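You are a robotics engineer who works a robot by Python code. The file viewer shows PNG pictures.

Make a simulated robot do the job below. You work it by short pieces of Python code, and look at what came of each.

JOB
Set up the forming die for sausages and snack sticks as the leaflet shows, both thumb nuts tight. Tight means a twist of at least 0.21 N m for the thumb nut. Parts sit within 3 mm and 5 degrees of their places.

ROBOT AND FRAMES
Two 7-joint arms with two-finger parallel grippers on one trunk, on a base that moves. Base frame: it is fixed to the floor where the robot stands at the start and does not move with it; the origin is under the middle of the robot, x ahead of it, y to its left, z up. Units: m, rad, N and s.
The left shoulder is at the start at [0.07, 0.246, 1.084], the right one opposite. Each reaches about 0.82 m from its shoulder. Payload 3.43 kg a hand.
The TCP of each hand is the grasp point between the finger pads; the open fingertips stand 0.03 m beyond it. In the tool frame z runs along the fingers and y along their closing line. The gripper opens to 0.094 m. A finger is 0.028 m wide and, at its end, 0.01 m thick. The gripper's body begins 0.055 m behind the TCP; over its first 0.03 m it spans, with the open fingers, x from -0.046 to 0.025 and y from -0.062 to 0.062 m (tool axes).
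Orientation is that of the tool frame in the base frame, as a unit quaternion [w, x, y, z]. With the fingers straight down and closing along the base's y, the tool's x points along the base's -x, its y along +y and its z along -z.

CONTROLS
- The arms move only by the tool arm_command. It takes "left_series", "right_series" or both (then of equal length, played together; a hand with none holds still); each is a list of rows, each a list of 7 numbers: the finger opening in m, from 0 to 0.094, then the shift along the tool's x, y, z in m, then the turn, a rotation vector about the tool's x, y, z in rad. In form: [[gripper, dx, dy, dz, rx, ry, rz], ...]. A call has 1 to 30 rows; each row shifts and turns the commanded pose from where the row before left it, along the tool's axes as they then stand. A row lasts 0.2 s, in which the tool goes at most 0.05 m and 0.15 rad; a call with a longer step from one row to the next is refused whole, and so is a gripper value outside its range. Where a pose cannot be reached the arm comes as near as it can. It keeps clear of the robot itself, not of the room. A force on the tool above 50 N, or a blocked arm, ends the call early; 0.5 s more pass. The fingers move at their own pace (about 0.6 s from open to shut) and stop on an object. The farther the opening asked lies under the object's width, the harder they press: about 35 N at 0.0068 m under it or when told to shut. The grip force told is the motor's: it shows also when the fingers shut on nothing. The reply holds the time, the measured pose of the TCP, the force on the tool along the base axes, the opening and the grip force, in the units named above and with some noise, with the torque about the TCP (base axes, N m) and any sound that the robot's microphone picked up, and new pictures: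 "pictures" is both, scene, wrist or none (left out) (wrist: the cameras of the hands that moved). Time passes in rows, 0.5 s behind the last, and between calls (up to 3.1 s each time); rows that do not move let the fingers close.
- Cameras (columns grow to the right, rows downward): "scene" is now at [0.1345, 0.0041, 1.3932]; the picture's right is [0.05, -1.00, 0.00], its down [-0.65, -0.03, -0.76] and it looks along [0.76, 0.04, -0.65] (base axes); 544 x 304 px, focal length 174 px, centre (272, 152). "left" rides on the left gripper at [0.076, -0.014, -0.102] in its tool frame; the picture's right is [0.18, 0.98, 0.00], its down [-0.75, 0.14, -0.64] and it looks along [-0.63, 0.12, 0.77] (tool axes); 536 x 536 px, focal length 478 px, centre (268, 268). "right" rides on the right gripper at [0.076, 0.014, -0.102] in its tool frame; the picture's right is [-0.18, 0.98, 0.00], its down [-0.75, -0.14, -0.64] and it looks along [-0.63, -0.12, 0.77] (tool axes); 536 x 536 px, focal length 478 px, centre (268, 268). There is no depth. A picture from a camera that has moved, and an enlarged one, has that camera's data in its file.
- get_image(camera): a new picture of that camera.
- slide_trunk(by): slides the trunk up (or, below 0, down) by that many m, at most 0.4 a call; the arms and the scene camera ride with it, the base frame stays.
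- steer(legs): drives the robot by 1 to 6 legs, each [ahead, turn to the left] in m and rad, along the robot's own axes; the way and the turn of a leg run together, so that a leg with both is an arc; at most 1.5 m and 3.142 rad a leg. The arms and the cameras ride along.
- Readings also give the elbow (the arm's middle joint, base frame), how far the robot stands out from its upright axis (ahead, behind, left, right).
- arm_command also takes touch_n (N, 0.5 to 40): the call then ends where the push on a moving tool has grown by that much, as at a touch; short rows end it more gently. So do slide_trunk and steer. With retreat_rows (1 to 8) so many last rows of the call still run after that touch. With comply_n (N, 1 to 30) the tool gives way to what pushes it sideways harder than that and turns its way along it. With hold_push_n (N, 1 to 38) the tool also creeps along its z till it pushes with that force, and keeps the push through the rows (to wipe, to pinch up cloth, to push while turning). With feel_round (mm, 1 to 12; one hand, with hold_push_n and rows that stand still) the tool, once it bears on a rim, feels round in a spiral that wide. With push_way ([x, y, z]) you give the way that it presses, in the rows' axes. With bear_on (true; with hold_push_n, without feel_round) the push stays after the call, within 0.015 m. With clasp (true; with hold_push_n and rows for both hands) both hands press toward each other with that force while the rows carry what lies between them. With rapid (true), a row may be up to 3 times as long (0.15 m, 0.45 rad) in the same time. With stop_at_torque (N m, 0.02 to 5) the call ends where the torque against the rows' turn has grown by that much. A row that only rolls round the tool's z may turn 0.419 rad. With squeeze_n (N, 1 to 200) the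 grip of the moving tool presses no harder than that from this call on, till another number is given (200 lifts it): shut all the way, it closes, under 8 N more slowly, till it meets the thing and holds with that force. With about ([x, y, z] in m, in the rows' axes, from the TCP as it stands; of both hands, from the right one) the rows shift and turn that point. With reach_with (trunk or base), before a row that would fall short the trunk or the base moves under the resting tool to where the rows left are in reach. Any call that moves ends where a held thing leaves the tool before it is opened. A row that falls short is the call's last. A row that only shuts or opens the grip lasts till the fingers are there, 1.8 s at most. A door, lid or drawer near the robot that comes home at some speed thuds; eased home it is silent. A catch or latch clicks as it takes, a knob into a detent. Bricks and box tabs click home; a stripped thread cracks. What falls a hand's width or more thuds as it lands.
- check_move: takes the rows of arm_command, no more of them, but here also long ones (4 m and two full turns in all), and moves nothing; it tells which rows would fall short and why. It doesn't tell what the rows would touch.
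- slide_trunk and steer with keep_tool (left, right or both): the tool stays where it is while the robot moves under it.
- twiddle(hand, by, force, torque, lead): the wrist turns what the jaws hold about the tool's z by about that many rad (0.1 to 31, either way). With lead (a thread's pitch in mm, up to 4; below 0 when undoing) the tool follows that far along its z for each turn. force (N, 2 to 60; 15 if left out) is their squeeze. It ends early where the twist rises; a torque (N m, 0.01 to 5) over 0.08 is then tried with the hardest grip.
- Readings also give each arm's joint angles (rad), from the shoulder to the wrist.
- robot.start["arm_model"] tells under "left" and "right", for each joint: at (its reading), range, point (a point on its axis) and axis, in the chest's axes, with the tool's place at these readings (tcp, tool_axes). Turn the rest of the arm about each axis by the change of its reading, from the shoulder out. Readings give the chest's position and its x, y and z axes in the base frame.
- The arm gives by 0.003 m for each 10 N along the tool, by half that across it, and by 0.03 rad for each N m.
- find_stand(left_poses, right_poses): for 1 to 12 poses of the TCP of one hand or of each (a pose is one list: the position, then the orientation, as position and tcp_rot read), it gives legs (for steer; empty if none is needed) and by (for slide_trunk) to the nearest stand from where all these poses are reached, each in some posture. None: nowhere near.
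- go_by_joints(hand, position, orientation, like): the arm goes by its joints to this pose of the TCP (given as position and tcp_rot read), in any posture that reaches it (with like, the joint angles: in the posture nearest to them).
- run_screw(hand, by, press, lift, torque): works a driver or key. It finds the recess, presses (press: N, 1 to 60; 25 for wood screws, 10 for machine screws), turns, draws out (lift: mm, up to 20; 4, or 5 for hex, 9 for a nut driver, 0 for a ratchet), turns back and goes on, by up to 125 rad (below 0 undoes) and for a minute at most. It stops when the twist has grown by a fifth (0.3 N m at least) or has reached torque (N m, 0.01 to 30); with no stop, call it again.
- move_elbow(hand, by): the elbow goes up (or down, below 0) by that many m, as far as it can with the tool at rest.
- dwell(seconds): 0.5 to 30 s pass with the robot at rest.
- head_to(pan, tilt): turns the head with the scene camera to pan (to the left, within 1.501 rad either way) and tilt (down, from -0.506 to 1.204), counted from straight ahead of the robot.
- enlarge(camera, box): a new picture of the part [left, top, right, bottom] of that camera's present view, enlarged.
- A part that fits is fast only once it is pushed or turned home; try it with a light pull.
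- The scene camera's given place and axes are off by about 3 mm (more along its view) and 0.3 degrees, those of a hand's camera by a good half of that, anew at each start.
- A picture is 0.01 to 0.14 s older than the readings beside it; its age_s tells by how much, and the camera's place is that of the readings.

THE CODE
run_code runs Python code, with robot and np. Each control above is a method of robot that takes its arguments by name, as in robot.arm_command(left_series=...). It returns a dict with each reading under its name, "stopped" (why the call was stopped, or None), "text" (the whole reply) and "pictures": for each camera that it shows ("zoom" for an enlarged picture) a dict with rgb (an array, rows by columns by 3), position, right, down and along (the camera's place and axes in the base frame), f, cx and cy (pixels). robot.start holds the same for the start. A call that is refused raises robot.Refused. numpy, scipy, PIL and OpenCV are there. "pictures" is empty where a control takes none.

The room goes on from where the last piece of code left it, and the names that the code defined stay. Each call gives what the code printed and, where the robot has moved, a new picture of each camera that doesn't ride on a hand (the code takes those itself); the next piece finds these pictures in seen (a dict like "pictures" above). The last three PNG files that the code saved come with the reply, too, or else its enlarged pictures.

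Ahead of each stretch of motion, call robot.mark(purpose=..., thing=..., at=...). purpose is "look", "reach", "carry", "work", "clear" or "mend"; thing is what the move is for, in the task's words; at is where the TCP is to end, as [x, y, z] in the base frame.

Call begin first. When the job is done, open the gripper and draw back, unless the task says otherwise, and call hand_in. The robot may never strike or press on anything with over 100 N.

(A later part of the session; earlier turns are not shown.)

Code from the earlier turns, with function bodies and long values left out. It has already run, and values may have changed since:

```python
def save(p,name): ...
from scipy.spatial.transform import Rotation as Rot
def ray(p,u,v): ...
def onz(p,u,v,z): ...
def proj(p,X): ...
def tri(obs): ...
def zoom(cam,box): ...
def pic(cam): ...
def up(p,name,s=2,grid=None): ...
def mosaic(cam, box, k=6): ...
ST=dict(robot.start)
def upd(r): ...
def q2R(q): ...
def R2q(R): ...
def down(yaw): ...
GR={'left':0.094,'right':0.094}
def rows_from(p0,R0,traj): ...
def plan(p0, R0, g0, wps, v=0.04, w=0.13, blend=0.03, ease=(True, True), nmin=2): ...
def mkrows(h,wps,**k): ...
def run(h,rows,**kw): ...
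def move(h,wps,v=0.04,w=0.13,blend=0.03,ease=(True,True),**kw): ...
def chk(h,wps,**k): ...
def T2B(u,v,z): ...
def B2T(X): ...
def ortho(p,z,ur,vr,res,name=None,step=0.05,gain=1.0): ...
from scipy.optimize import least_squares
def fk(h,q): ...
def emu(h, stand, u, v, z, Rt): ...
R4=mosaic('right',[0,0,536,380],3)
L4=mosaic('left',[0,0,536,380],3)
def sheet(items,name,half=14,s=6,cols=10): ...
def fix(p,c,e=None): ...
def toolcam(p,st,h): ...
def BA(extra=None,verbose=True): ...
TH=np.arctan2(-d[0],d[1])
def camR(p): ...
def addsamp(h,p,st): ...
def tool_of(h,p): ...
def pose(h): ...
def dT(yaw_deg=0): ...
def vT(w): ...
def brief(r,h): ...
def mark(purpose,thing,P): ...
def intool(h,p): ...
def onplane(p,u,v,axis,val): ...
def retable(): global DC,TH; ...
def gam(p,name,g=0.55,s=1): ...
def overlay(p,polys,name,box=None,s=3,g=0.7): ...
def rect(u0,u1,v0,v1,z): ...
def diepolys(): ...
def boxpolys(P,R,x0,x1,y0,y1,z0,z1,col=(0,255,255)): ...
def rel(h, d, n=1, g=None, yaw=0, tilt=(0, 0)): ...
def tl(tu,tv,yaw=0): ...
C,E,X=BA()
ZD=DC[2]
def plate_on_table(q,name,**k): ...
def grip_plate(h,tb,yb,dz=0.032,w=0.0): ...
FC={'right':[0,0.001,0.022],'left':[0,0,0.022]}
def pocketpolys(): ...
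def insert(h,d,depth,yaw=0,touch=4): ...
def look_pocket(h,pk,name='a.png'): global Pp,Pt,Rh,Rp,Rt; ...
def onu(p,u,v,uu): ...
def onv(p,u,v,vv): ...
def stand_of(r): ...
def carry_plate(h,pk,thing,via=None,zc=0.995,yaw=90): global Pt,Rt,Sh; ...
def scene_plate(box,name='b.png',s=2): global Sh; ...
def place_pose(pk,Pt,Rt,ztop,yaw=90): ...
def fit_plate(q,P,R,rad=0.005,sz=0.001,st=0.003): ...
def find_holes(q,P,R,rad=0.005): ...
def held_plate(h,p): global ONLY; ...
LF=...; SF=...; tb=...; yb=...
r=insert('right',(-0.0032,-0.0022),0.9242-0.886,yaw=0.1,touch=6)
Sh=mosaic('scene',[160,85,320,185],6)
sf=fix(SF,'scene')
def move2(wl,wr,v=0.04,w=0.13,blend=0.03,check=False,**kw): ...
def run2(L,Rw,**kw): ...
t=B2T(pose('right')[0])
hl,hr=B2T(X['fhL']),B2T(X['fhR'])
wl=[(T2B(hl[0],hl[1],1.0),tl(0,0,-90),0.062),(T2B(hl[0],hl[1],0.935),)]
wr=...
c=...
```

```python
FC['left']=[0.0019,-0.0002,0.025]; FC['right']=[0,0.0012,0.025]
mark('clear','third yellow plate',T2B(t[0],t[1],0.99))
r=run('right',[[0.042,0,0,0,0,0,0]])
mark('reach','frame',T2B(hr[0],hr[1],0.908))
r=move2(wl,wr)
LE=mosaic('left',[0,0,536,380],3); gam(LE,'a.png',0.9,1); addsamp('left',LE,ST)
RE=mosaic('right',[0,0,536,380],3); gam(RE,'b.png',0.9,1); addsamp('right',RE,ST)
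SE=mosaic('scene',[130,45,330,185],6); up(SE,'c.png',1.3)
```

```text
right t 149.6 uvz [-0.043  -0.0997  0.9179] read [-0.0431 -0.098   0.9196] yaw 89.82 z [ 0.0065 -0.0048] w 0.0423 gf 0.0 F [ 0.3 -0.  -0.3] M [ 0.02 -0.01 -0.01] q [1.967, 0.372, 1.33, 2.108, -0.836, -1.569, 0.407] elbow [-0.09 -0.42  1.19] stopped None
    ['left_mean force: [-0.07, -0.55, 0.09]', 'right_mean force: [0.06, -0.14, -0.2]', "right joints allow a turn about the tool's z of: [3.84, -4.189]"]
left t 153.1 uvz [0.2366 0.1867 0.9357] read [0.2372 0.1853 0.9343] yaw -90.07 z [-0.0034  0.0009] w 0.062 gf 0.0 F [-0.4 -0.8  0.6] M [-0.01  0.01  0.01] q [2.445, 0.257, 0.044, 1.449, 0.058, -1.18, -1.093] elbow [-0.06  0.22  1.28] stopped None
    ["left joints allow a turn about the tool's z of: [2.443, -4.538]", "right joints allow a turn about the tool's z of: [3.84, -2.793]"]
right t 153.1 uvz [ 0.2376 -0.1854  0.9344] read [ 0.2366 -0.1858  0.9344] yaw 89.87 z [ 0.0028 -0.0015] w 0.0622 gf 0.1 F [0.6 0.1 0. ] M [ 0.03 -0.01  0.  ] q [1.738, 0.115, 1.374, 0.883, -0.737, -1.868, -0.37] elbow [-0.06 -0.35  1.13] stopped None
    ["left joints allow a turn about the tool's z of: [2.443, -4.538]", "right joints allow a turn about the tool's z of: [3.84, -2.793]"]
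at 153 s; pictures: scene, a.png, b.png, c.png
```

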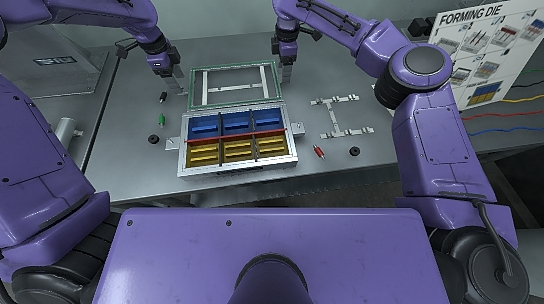

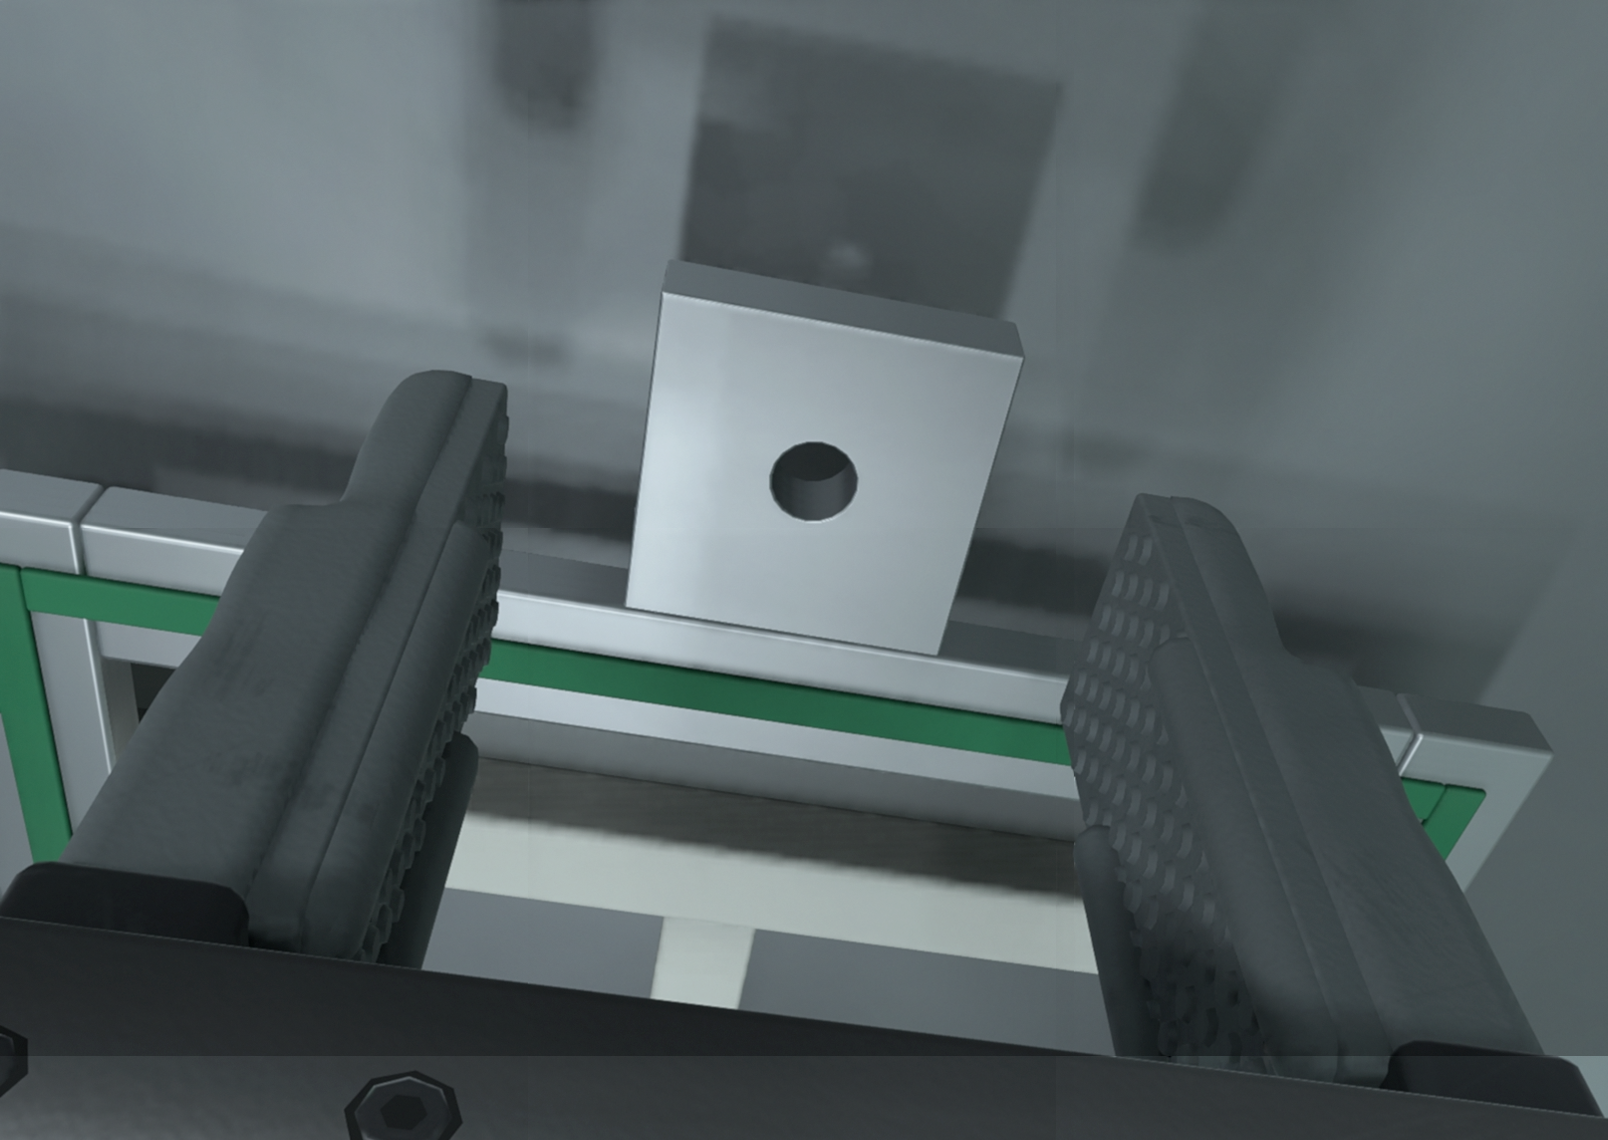

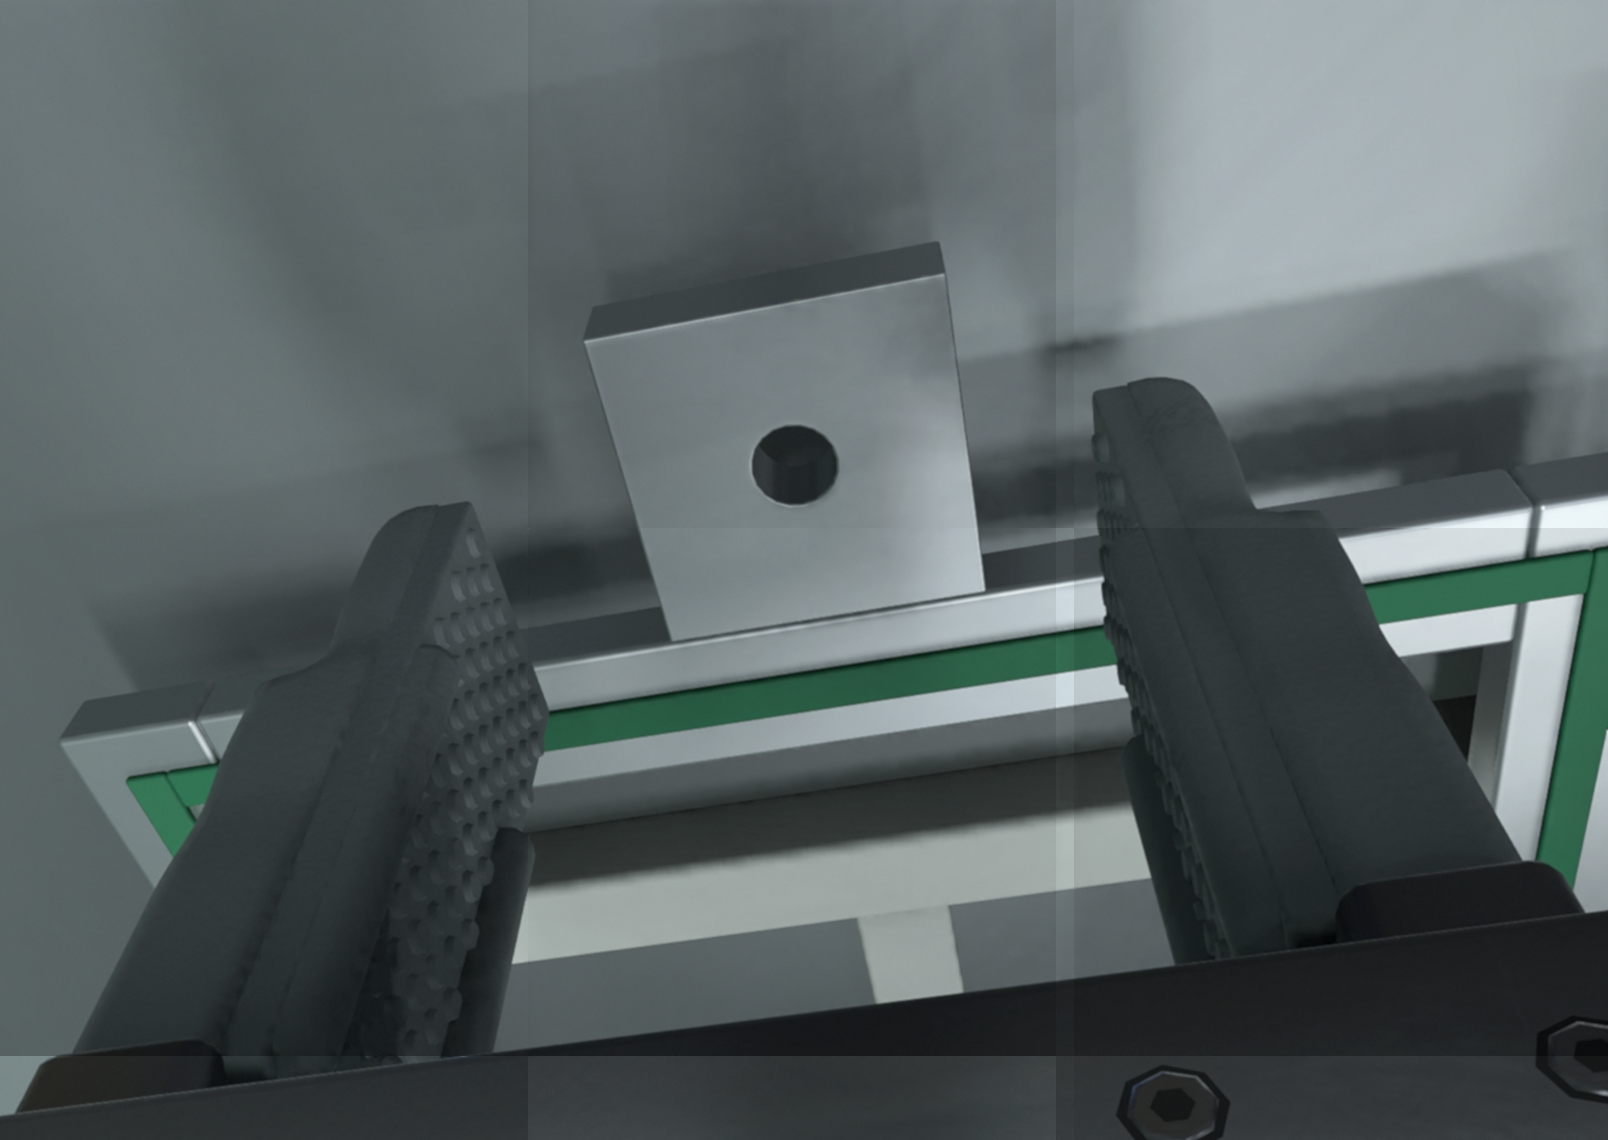

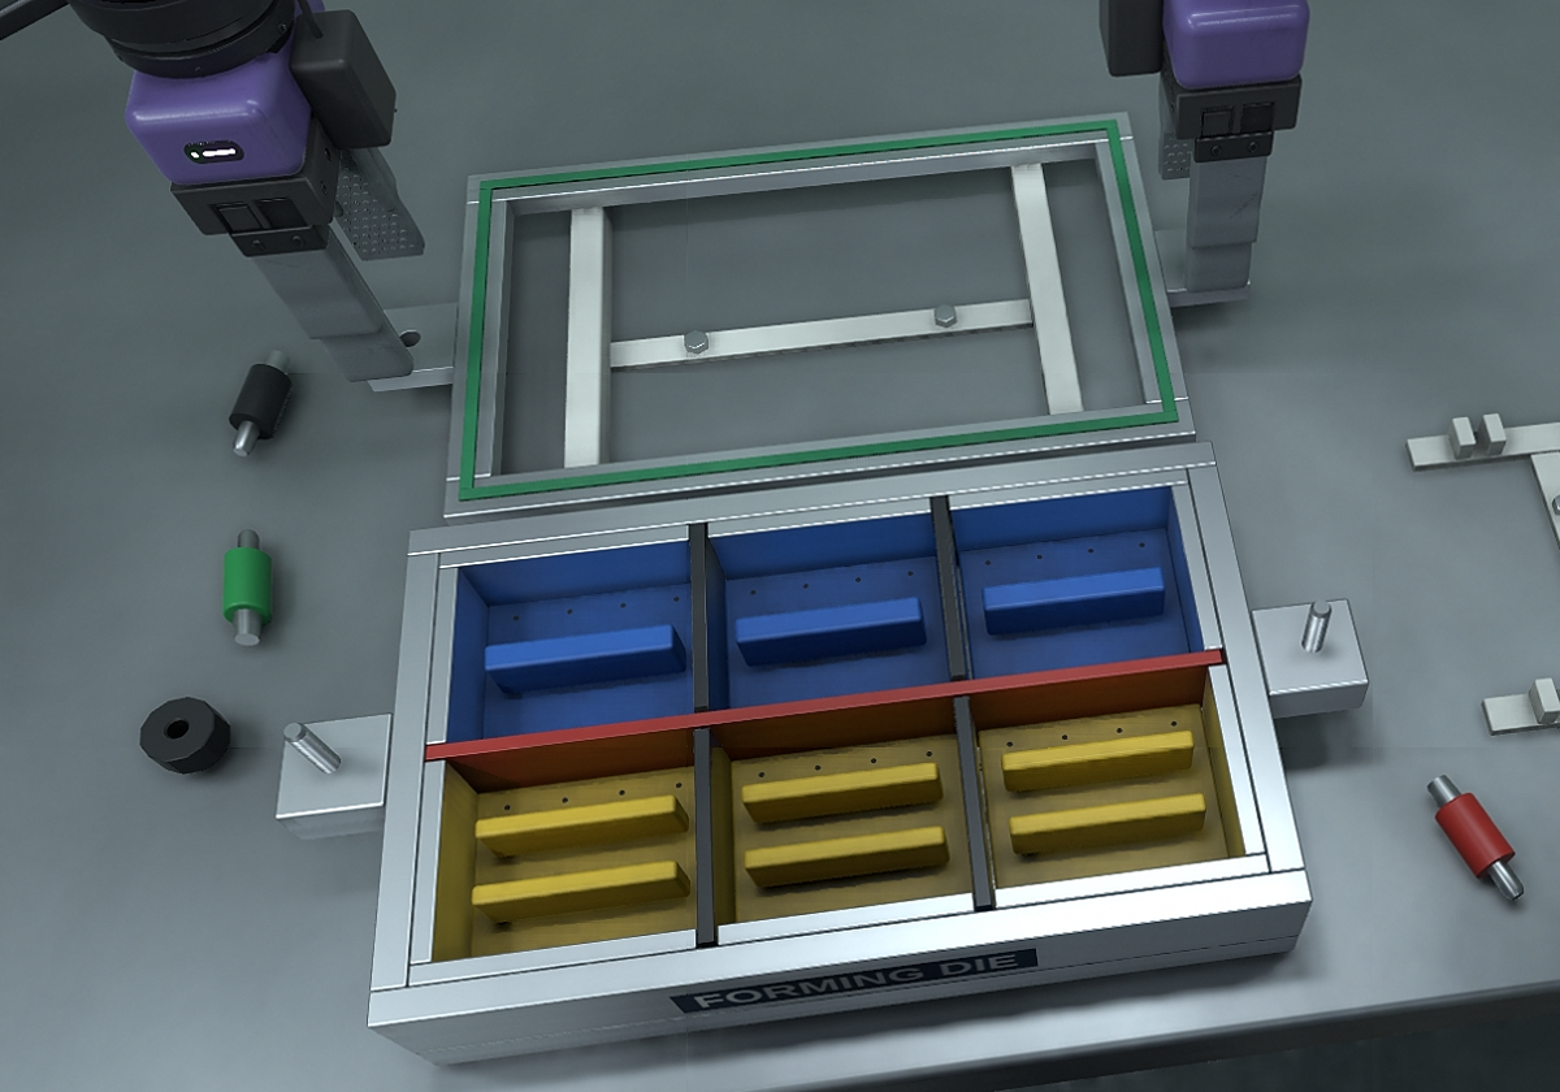

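```python
def pnp_shift(q,pts,uv,yaw=True):
    # pts in table coordinates; returns the shift (and yaw about their first point) at which the picture shows them
    P=np.array([T2B(*x) for x in pts]); uv=np.array(uv,float)
    def f(x): return np.r_[(proj(q,P[0]+x[:3]+Rot.from_euler('z',x[3]).apply(P-P[0]))-uv).ravel(),x[3]/(0.01 if yaw else 1e-5)]
    s=least_squares(f,np.zeros(4),x_scale=0.001); print('  rms %.2f'%np.sqrt((s.fun**2).mean()),'shift',vT(s.x[:3])*1000,'yaw %.2f'%np.degrees(s.x[3]))
    return vT(s.x[:3])
def earpts(c,s): return [np.array(c)+[a,b*s,z] for a,b,z in [(0,0,0),(-0.0198,0.0188,0),(0.0198,0.0188,0),(-0.0198,-0.0208,0),(0.0198,-0.0208,0),(0.1045,-0.0213,0),(0.0977,-0.028,0.0014)]]
sl_=pnp_shift(fix(LE,'left'),earpts(hl,1),[(814,481),(662,293),(1024,357),(625,607),(938,656),(1551,756),(1485,790)])
sr_=pnp_shift(fix(RE,'right'),earpts(hr,-1),[(795,465),(945,274),(584,341),(986,592),(671,642),(62,742),(127,777)])
t=intool('left',LF); c=np.array([onz(t,*x,0.03) for x in [(338,357),(344,600),(1287,520),(1196,728)]]); print(c.mean(0),c[2,1]-c[0,1]); FC['left']=[c.mean(0)[0],c.mean(0)[1],0.025]
t=intool('right',R4); c=np.array([onz(t,*x,0.03) for x in [(325,529),(417,733),(1259,366),(1256,610)]]); print(c.mean(0),c[2,1]-c[0,1])
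D={}
for h,hh,s in (('left',hl,sl_),('right',hr,sr_)):
    P,R=pose(h); fc=B2T(P+R.apply(FC[h])); D[h]=hh+s-fc; print(h,'hole',hh+s,'fingers',fc,'hole in tool',R.inv().apply(T2B(*(hh+s))-P))
```

```text
rms 1.00 shift [0.7462 1.9812 0.353 ] yaw -0.03
  rms 1.04 shift [-0.3166 -1.424   0.1177] yaw -0.20
[ 0.002  -0.0003  0.03  ] 0.09567306831101835
[-0.0005  0.0012  0.03  ] 0.0960183238120658
left hole [0.2373 0.1876 0.8858] fingers [0.2363 0.1884 0.9104] hole in tool [0.0011 0.0007 0.0496]
right hole [ 0.2366 -0.1875  0.8856] fingers [ 0.2364 -0.1854  0.9094] hole in tool [0.0021 0.0011 0.0488]
at 153 s; pictures: none, as the robot has not moved
```

```python
L=rel('left',[D['left'][0],D['left'][1],-(0.0496-0.0205)],n=2)+[[0.062,0,0,0,0,0,0],[0,0,0,0,0,0,0]]
Rw=rel('right',[D['right'][0],D['right'][1],-(0.0488-0.0205)],n=2)+[[0.062,0,0,0,0,0,0],[0,0,0,0,0,0,0]]
r=run2(L,Rw)
LG=mosaic('left',[0,0,536,380],3); gam(LG,'a.png',0.9,1)
RGp=mosaic('right',[0,0,536,380],3); gam(RGp,'b.png',0.9,1)
```

```text
left t 154.7 uvz [0.238  0.1857 0.906 ] read [0.238  0.1855 0.9052] yaw -90.20 z [-0.0027  0.0012] w 0.0399 gf 35.1 F [1.4 0.2 0.7] M [-0.02  0.37 -0.03] q [2.389, 0.257, 0.045, 1.452, 0.03, -1.107, -1.114] elbow [-0.05  0.23  1.27] stopped None
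    ['left_mean force: [-0.07, -0.04, -0.2]', 'right_mean force: [-0.14, -0.03, 0.41]', "left joints allow a turn about the tool's z of: [2.443, -4.538]", "right joints allow a turn about the tool's z of: [3.84, -2.793]"]
right t 154.7 uvz [ 0.2362 -0.1867  0.9055] read [ 0.2368 -0.1877  0.9062] yaw 89.88 z [ 0.0018 -0.0026] w 0.0398 gf 34.8 F [-0.7 -0.4  0.6] M [ 0.05 -0.37  0.  ] q [1.702, 0.122, 1.346, 0.897, -0.78, -1.799, -0.401] elbow [-0.05 -0.35  1.12] stopped None
    ['left_mean force: [-0.07, -0.04, -0.2]', 'right_mean force: [-0.14, -0.03, 0.41]', "left joints allow a turn about the tool's z of: [2.443, -4.538]", "right joints allow a turn about the tool's z of: [3.84, -2.793]"]
at 155 s; pictures: scene, a.png, b.png
```

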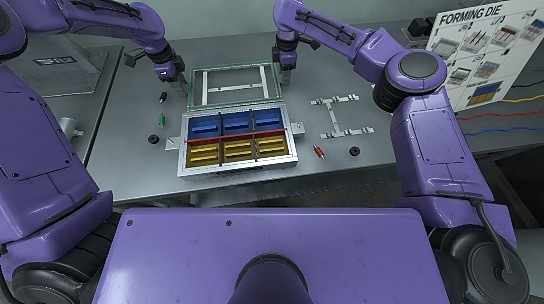

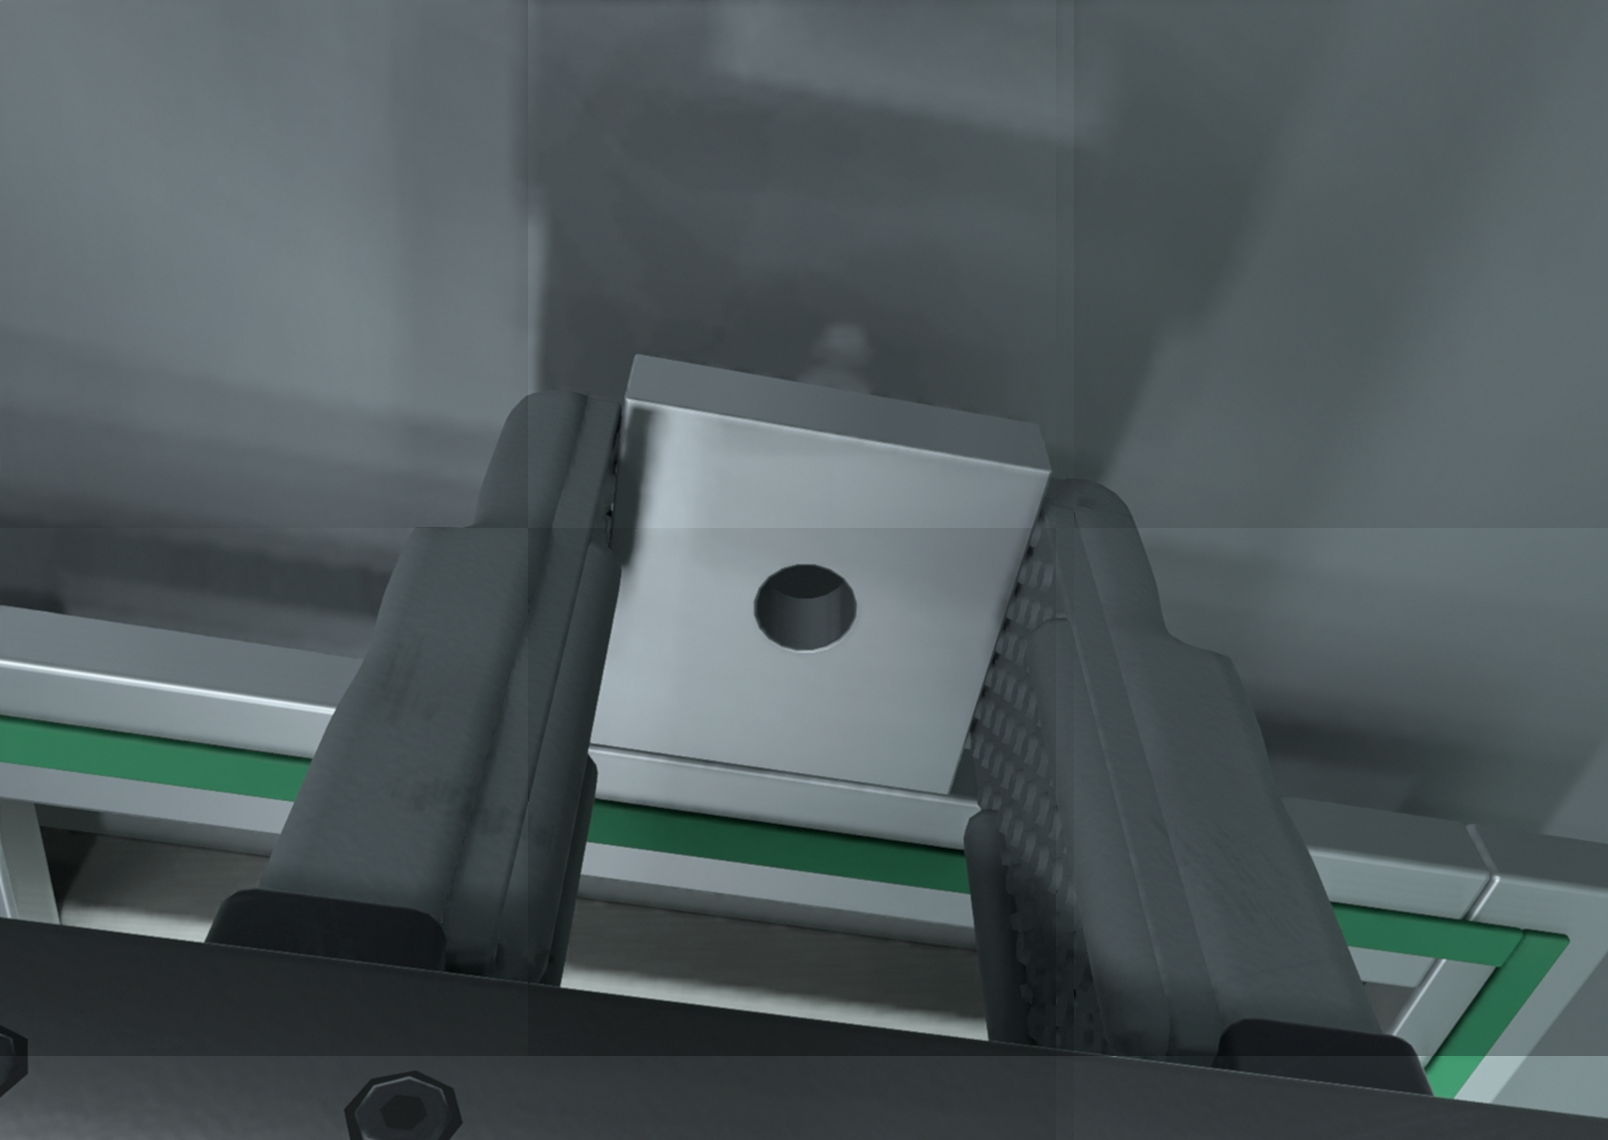

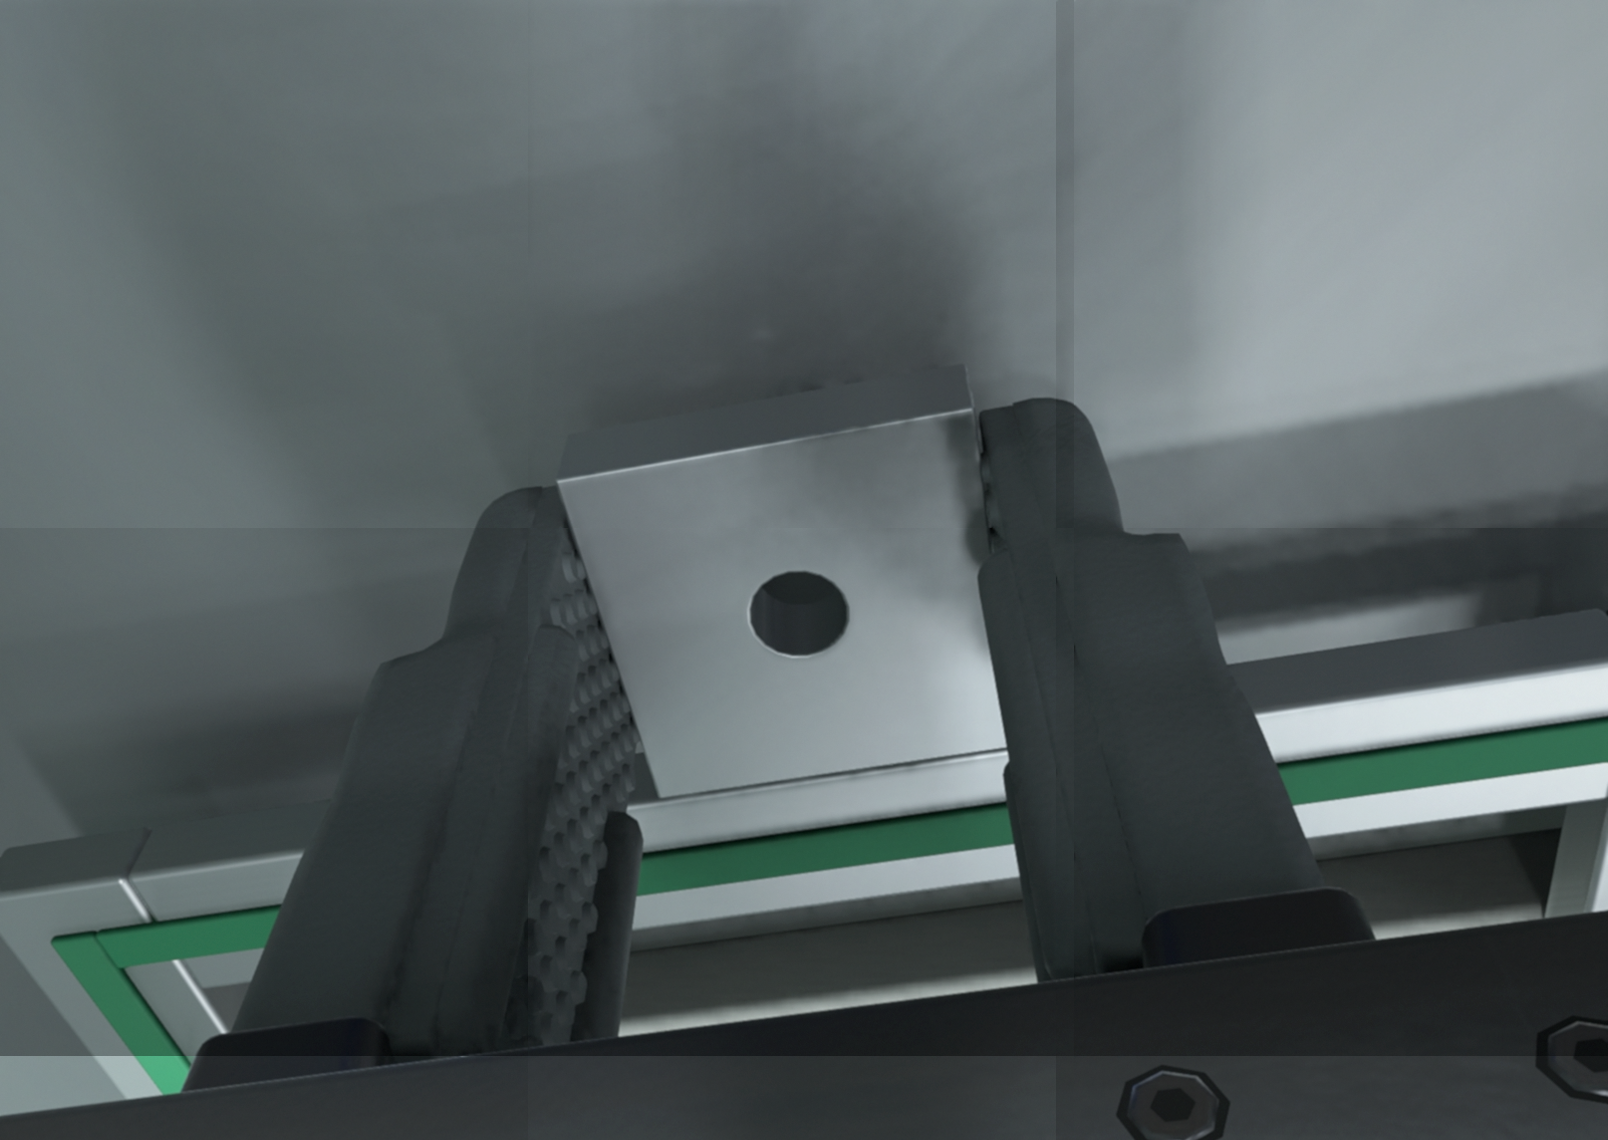

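```python
def both(ds,v=0.025,blend=0.025,**kw):
    tr=plan(np.zeros(3),Rot.identity(),0,[(Rot.from_euler('z',TH).apply(d),) for d in ds],v=v,blend=blend)
    S={}
    for h in('left','right'):
        P,R=pose(h); S[h]=rows_from(P,R,[(GR[h],P+p,R) for g,p,_ in tr])
    return run2(S['left'],S['right'],**kw)
mark('carry','frame',T2B(0,hr[1],0.942))
r=both([(0,0,0.088),(-0.2367,0,0.088),(-0.2367,0,0.07)])
LH=mosaic('left',[0,0,536,380],3); gam(LH,'a.png',0.9,1); addsamp('left',LH,ST)
RH=mosaic('right',[0,0,536,380],3); gam(RH,'b.png',0.9,1)
SH=mosaic('scene',[130,70,330,185],6); up(SH,'c.png',1.5)
```

```text
left t 159.9 uvz [0.0028 0.184  0.9759] read [0.0011 0.1824 0.9753] yaw -90.06 z [-0.0024  0.0075] w 0.0399 gf 34.8 F [-0.3 -1.  -4.2] M [0.32 0.03 0.09] q [2.567, 1.466, 0.855, 2.41, -0.59, -2.096, 0.215] elbow [-0.19  0.46  1.12] stopped None
    ["left joints allow a turn about the tool's z of: [3.142, -2.793]", "right joints allow a turn about the tool's z of: [3.84, -4.014]"]
right t 159.9 uvz [ 0.0012 -0.1885  0.9756] read [ 0.0011 -0.1885  0.9753] yaw 89.94 z [ 0.0016 -0.0072] w 0.0398 gf 35.3 F [ 1.3  2.1 -3. ] M [-0.27 -0.08 -0.24] q [2.035, 0.663, 1.36, 2.08, -0.663, -1.778, 0.199] elbow [-0.14 -0.49  1.19] stopped None
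    ["left joints allow a turn about the tool's z of: [3.142, -2.793]", "right joints allow a turn about the tool's z of: [3.84, -4.014]"]
at 160 s; pictures: scene, a.png, b.png, c.png
```

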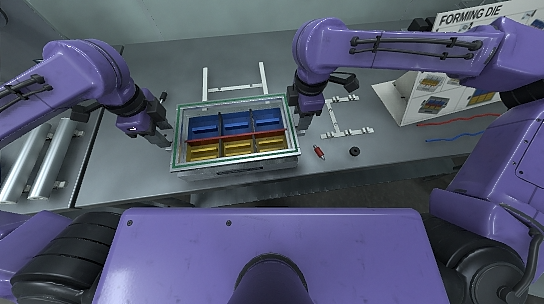

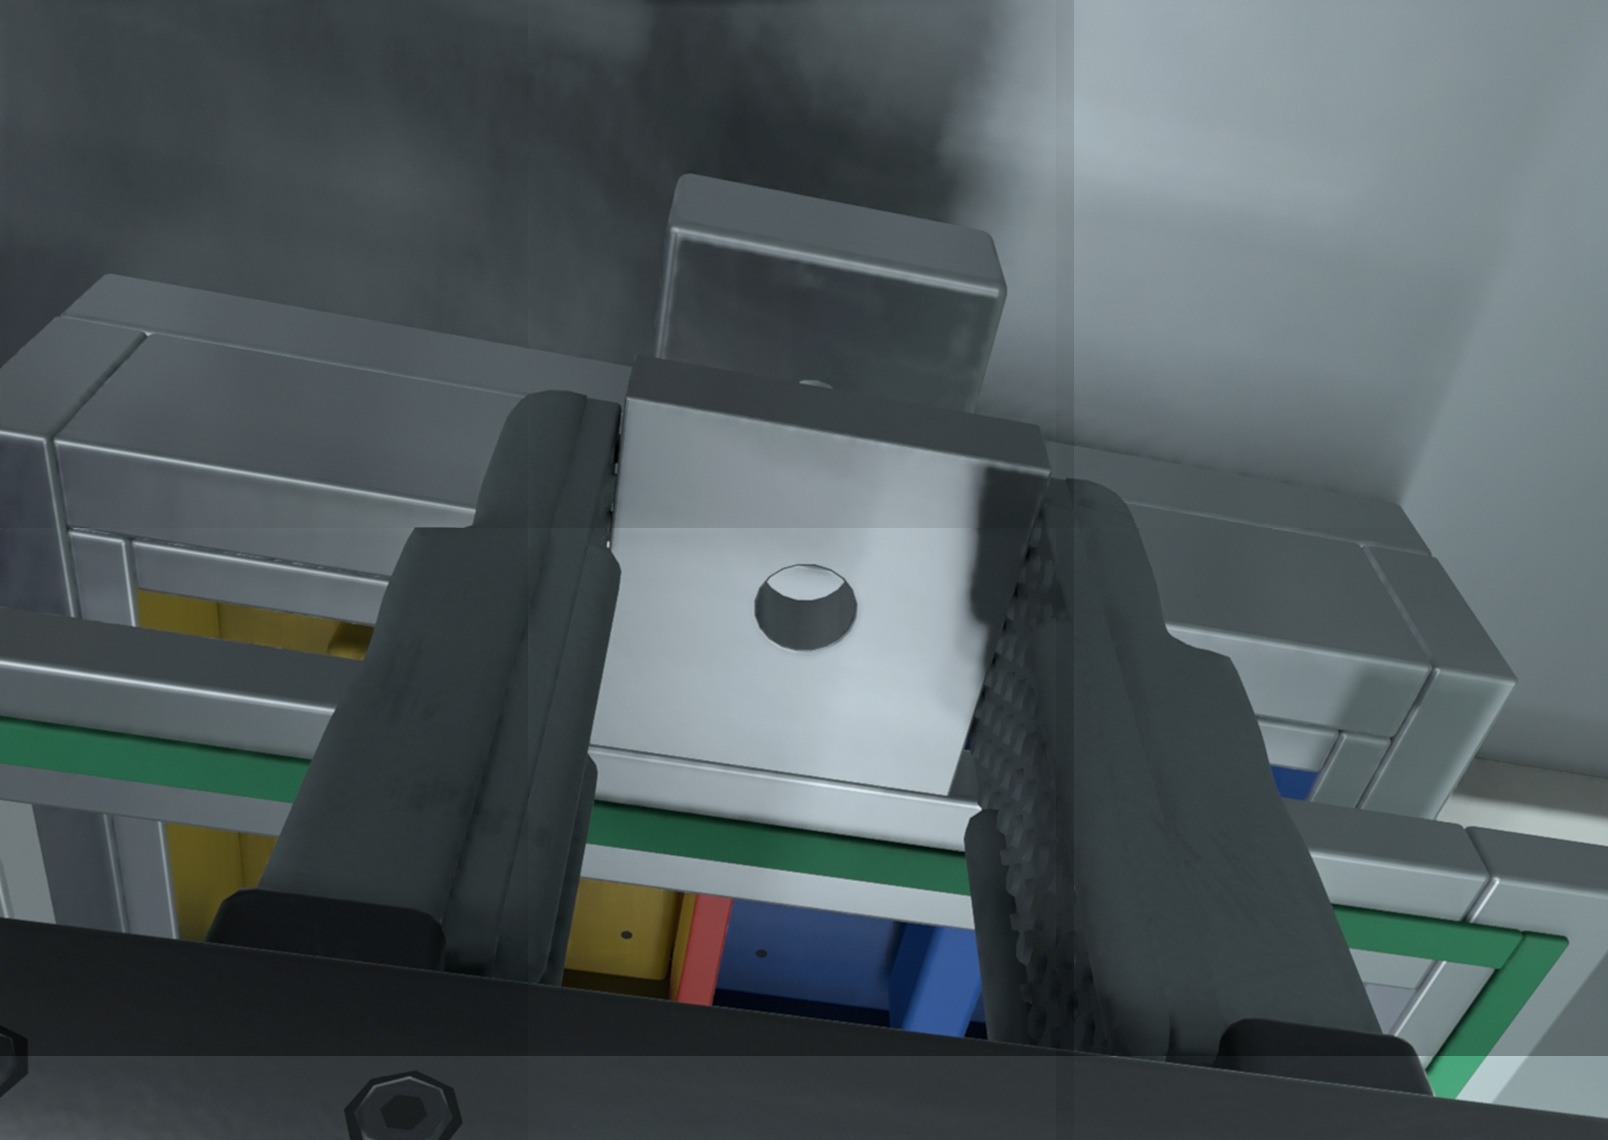

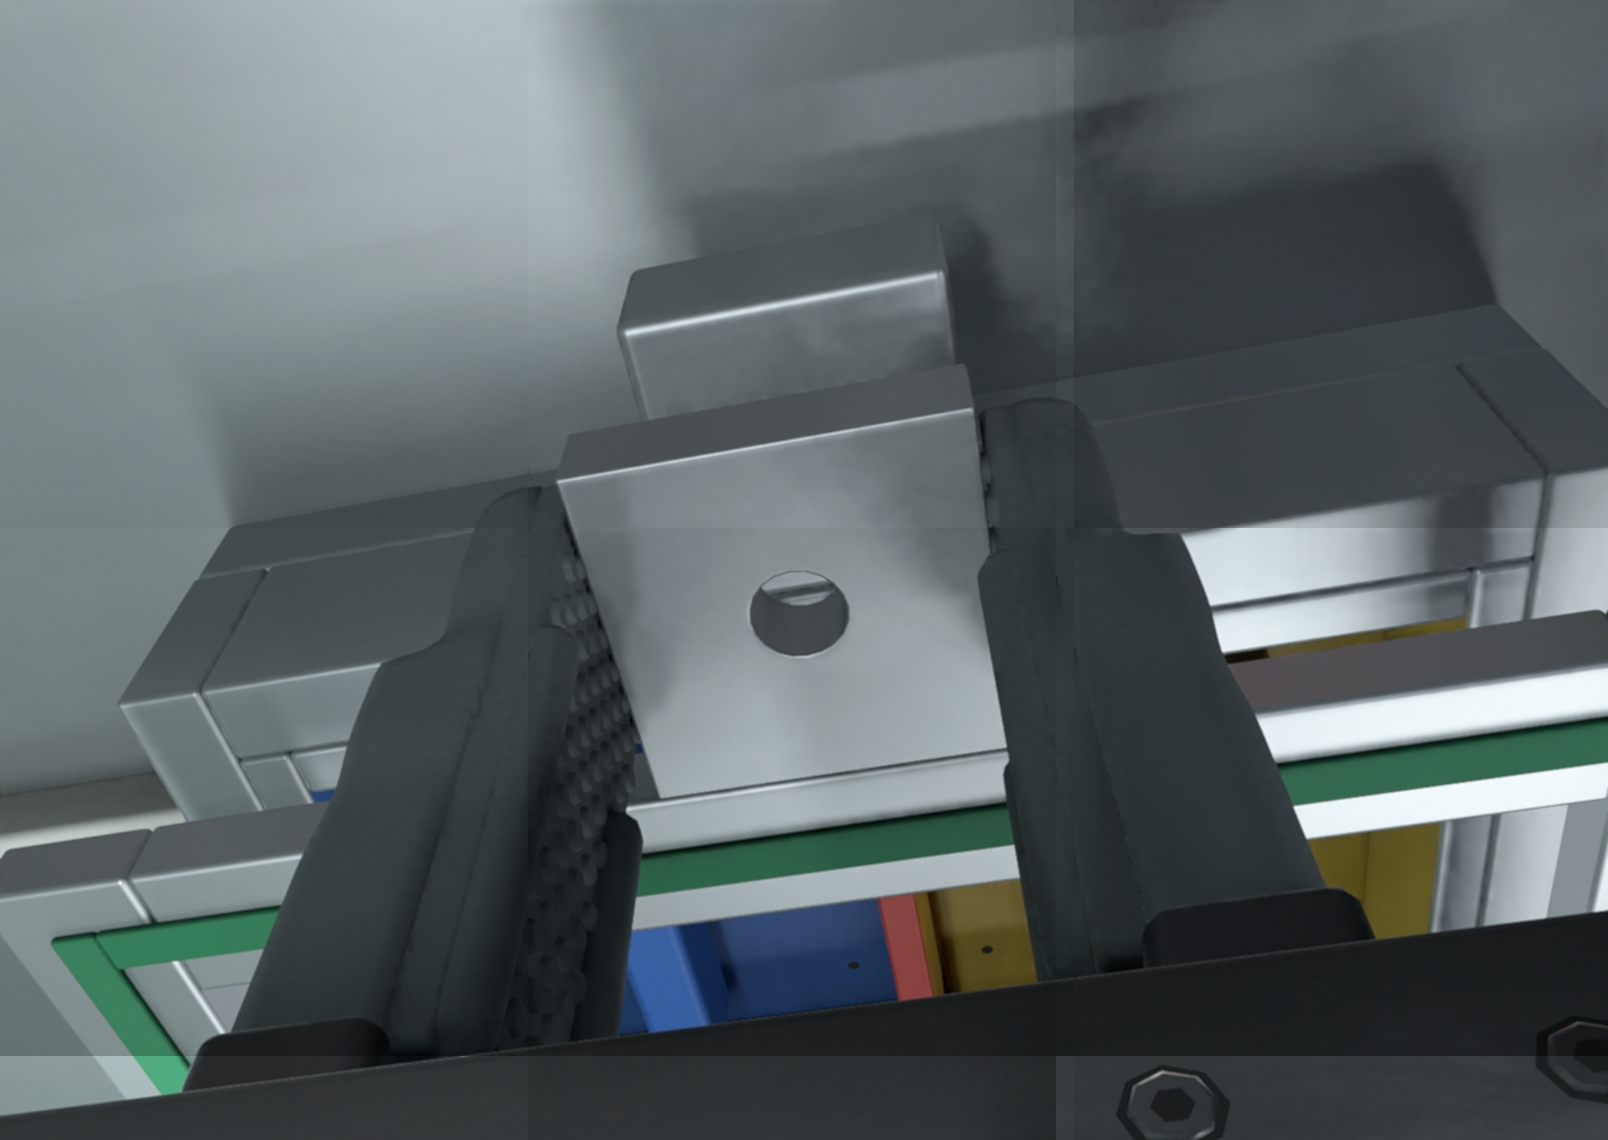

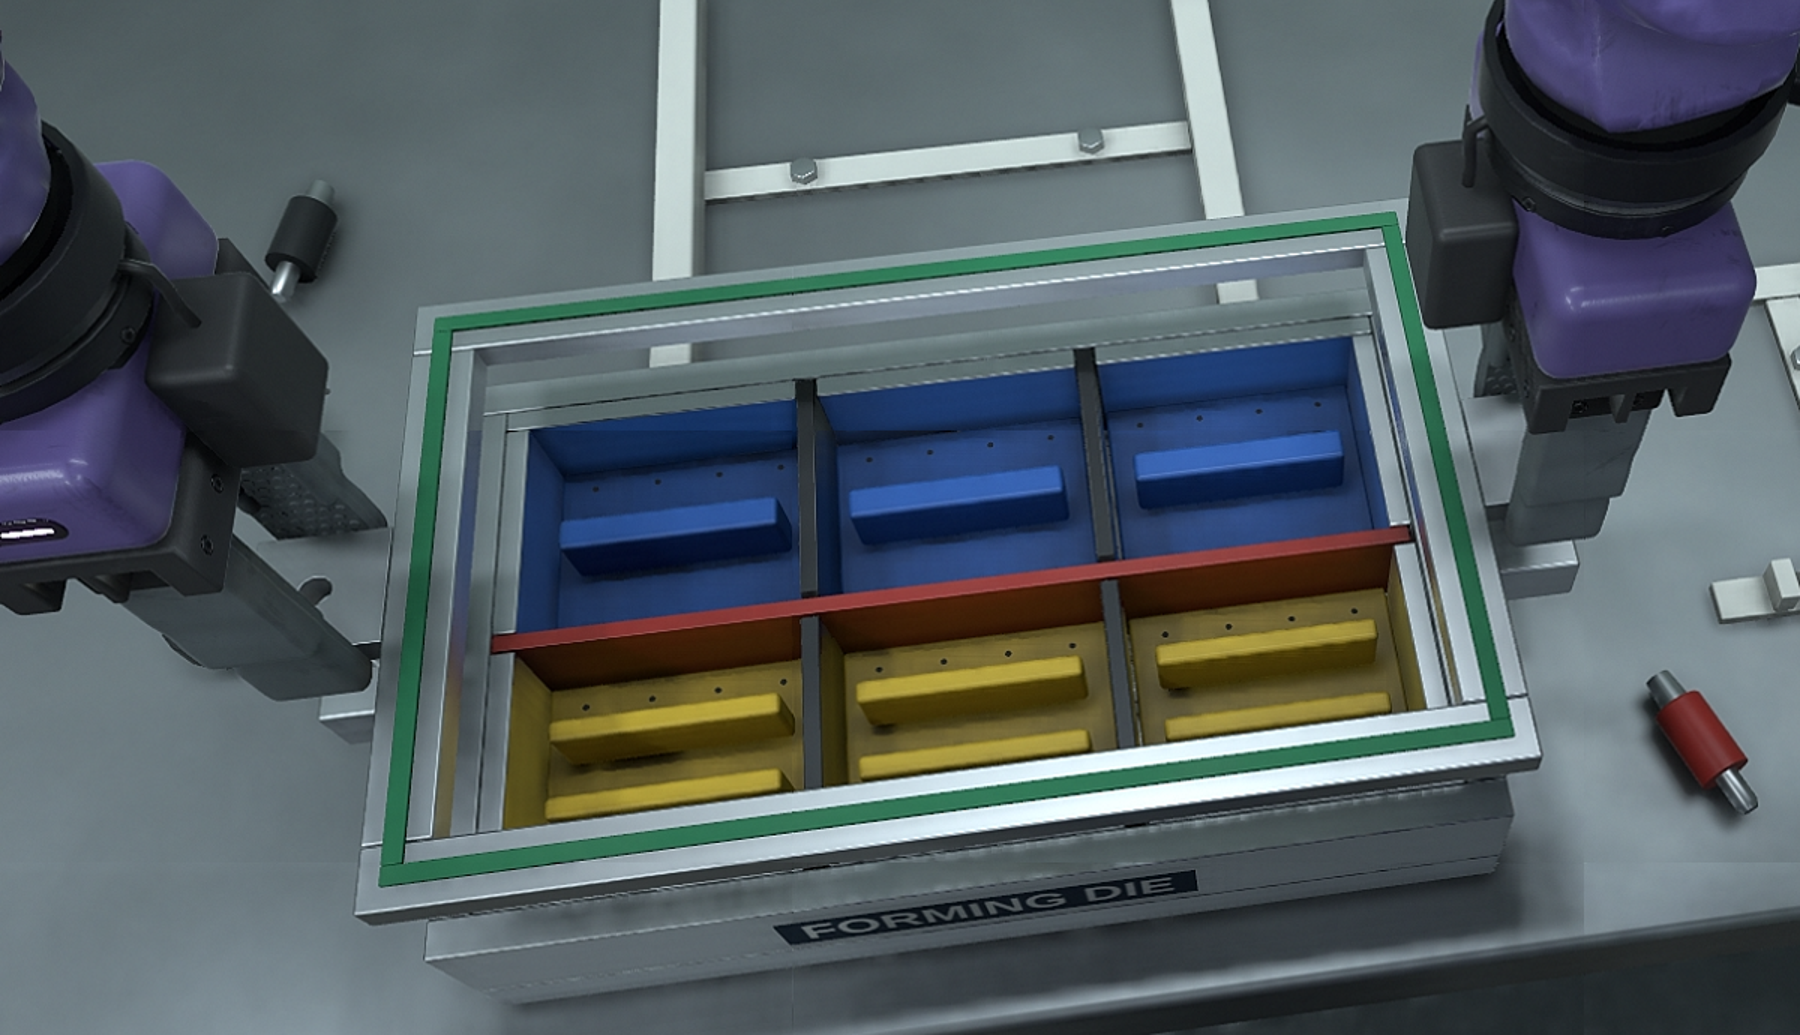

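```python
def diepts(s): return [(0.02,0.2045*s,ZD),(-0.02,0.2045*s,ZD),(0.1046,0.1644*s,ZD),(0.0925,0.1644*s,ZD),(-0.0925,0.1644*s,ZD)]
def ear5(c,s): e=earpts(c,s); return [e[i] for i in(0,1,2,4,6)]
zf=0.9555
a=pnp_shift(fix(LH,'left'),diepts(1),[(1006,291),(671,226),(1517,681),(1433,667),(51,437)])
b=pnp_shift(fix(LH,'left'),ear5((0,0.1857,zf),1),[(805.5,607),(625,397),(1051,471),(948,796),(1568,938)])
print('left hole - stud',(b-a)*1000)
a=pnp_shift(fix(RH,'right'),diepts(-1),[(618,333),(946,270),(121,705),(202,692),(1546,476)])
b=pnp_shift(fix(RH,'right'),ear5((0,-0.1858,zf),-1),[(799,614),(973,408),(557,481),(661,798),(52,939)])
print('right hole - stud',(b-a)*1000)
fc=(hl+hr)/2
G=[B2T(X[k])-fc+[0,0,zf] for k in('gFL','gBL','gBR','gFR')]
b=pnp_shift(fix(SH,'scene'),G,np.array([(379,886),(435,319),(1396,212),(1513,735)])/1.5)
print(B2T(onz(fix(SH,'scene'),425/1.5,962/1.5,ZD)),B2T(X['dFL']))
```

```text
rms 2.11 shift [ 2.84    1.8122 -0.0054] yaw -0.23
  rms 1.02 shift [ 2.1729  0.5282 -0.0483] yaw 0.02
left hole - stud [-0.6671 -1.2841 -0.0429]
  rms 1.28 shift [-0.2525 -0.0226 -0.699 ] yaw -0.25
  rms 0.61 shift [ 0.0646 -2.6357 -0.4873] yaw -0.20
right hole - stud [ 0.3171 -2.6131  0.2117]
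  rms 0.26 shift [ 0.1466 -2.3604 -0.8813] yaw 0.16
[-0.1052  0.1642  0.9117] [-0.1045  0.1644  0.9117]
at 160 s; pictures: none, as the robot has not moved
```

```python
S={}
for h,du in(('left',0.0005),('right',-0.0004)):
    S[h]=rel(h,[du,0.0021,-0.001])+rel(h,[0,0,-0.0015])+rel(h,[0,0,-0.0335],n=10)
r=run2(S['left'],S['right'],touch_n=7)
LH=mosaic('left',[0,0,536,380],3); gam(LH,'a.png',0.9,0.7); addsamp('left',LH,ST)
RH=mosaic('right',[0,0,536,380],3); gam(RH,'b.png',0.9,0.7)
SH=mosaic('scene',[130,70,330,185],6); up(SH,'c.png',1.2)
```

```text
left t 163.1 uvz [0.0016 0.1867 0.944 ] read [0.0006 0.1847 0.9434] yaw -90.21 z [-0.0029  0.0063] w 0.0399 gf 35.3 F [-0.5 -1.1 -3.8] M [0.21 0.02 0.  ] q [2.508, 1.499, 0.806, 2.433, -0.733, -2.016, 0.155] elbow [-0.19  0.46  1.11] stopped stopped in row 12 (left hand): the force on the tool changed by as much as was asked; the commanded pose now lies on the row's line, as far along as the tool got
    ["left joints allow a turn about the tool's z of: [3.142, -2.793]", "right joints allow a turn about the tool's z of: [4.189, -3.84]", "stopped in row 12 (left hand): the force on the tool changed by as much as was asked; the commanded pose now lies on the row's line, as far along as the tool got"]
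right t 163.1 uvz [ 0.001  -0.1853  0.9427] read [-0.0005 -0.1886  0.9439] yaw 89.77 z [-0.     -0.0028] w 0.0398 gf 34.9 F [ 0.4  0.7 -1.6] M [-0.09  0.02 -0.3 ] q [1.965, 0.661, 1.337, 2.103, -0.77, -1.719, 0.199] elbow [-0.13 -0.49  1.17] stopped stopped in row 12 (left hand): the force on the tool changed by as much as was asked; the commanded pose now lies on the row's line, as far along as the tool got
    ["left joints allow a turn about the tool's z of: [3.142, -2.793]", "right joints allow a turn about the tool's z of: [4.189, -3.84]", "stopped in row 12 (left hand): the force on the tool changed by as much as was asked; the commanded pose now lies on the row's line, as far along as the tool got"]
at 163 s; pictures: scene, a.png, b.png, c.png
```

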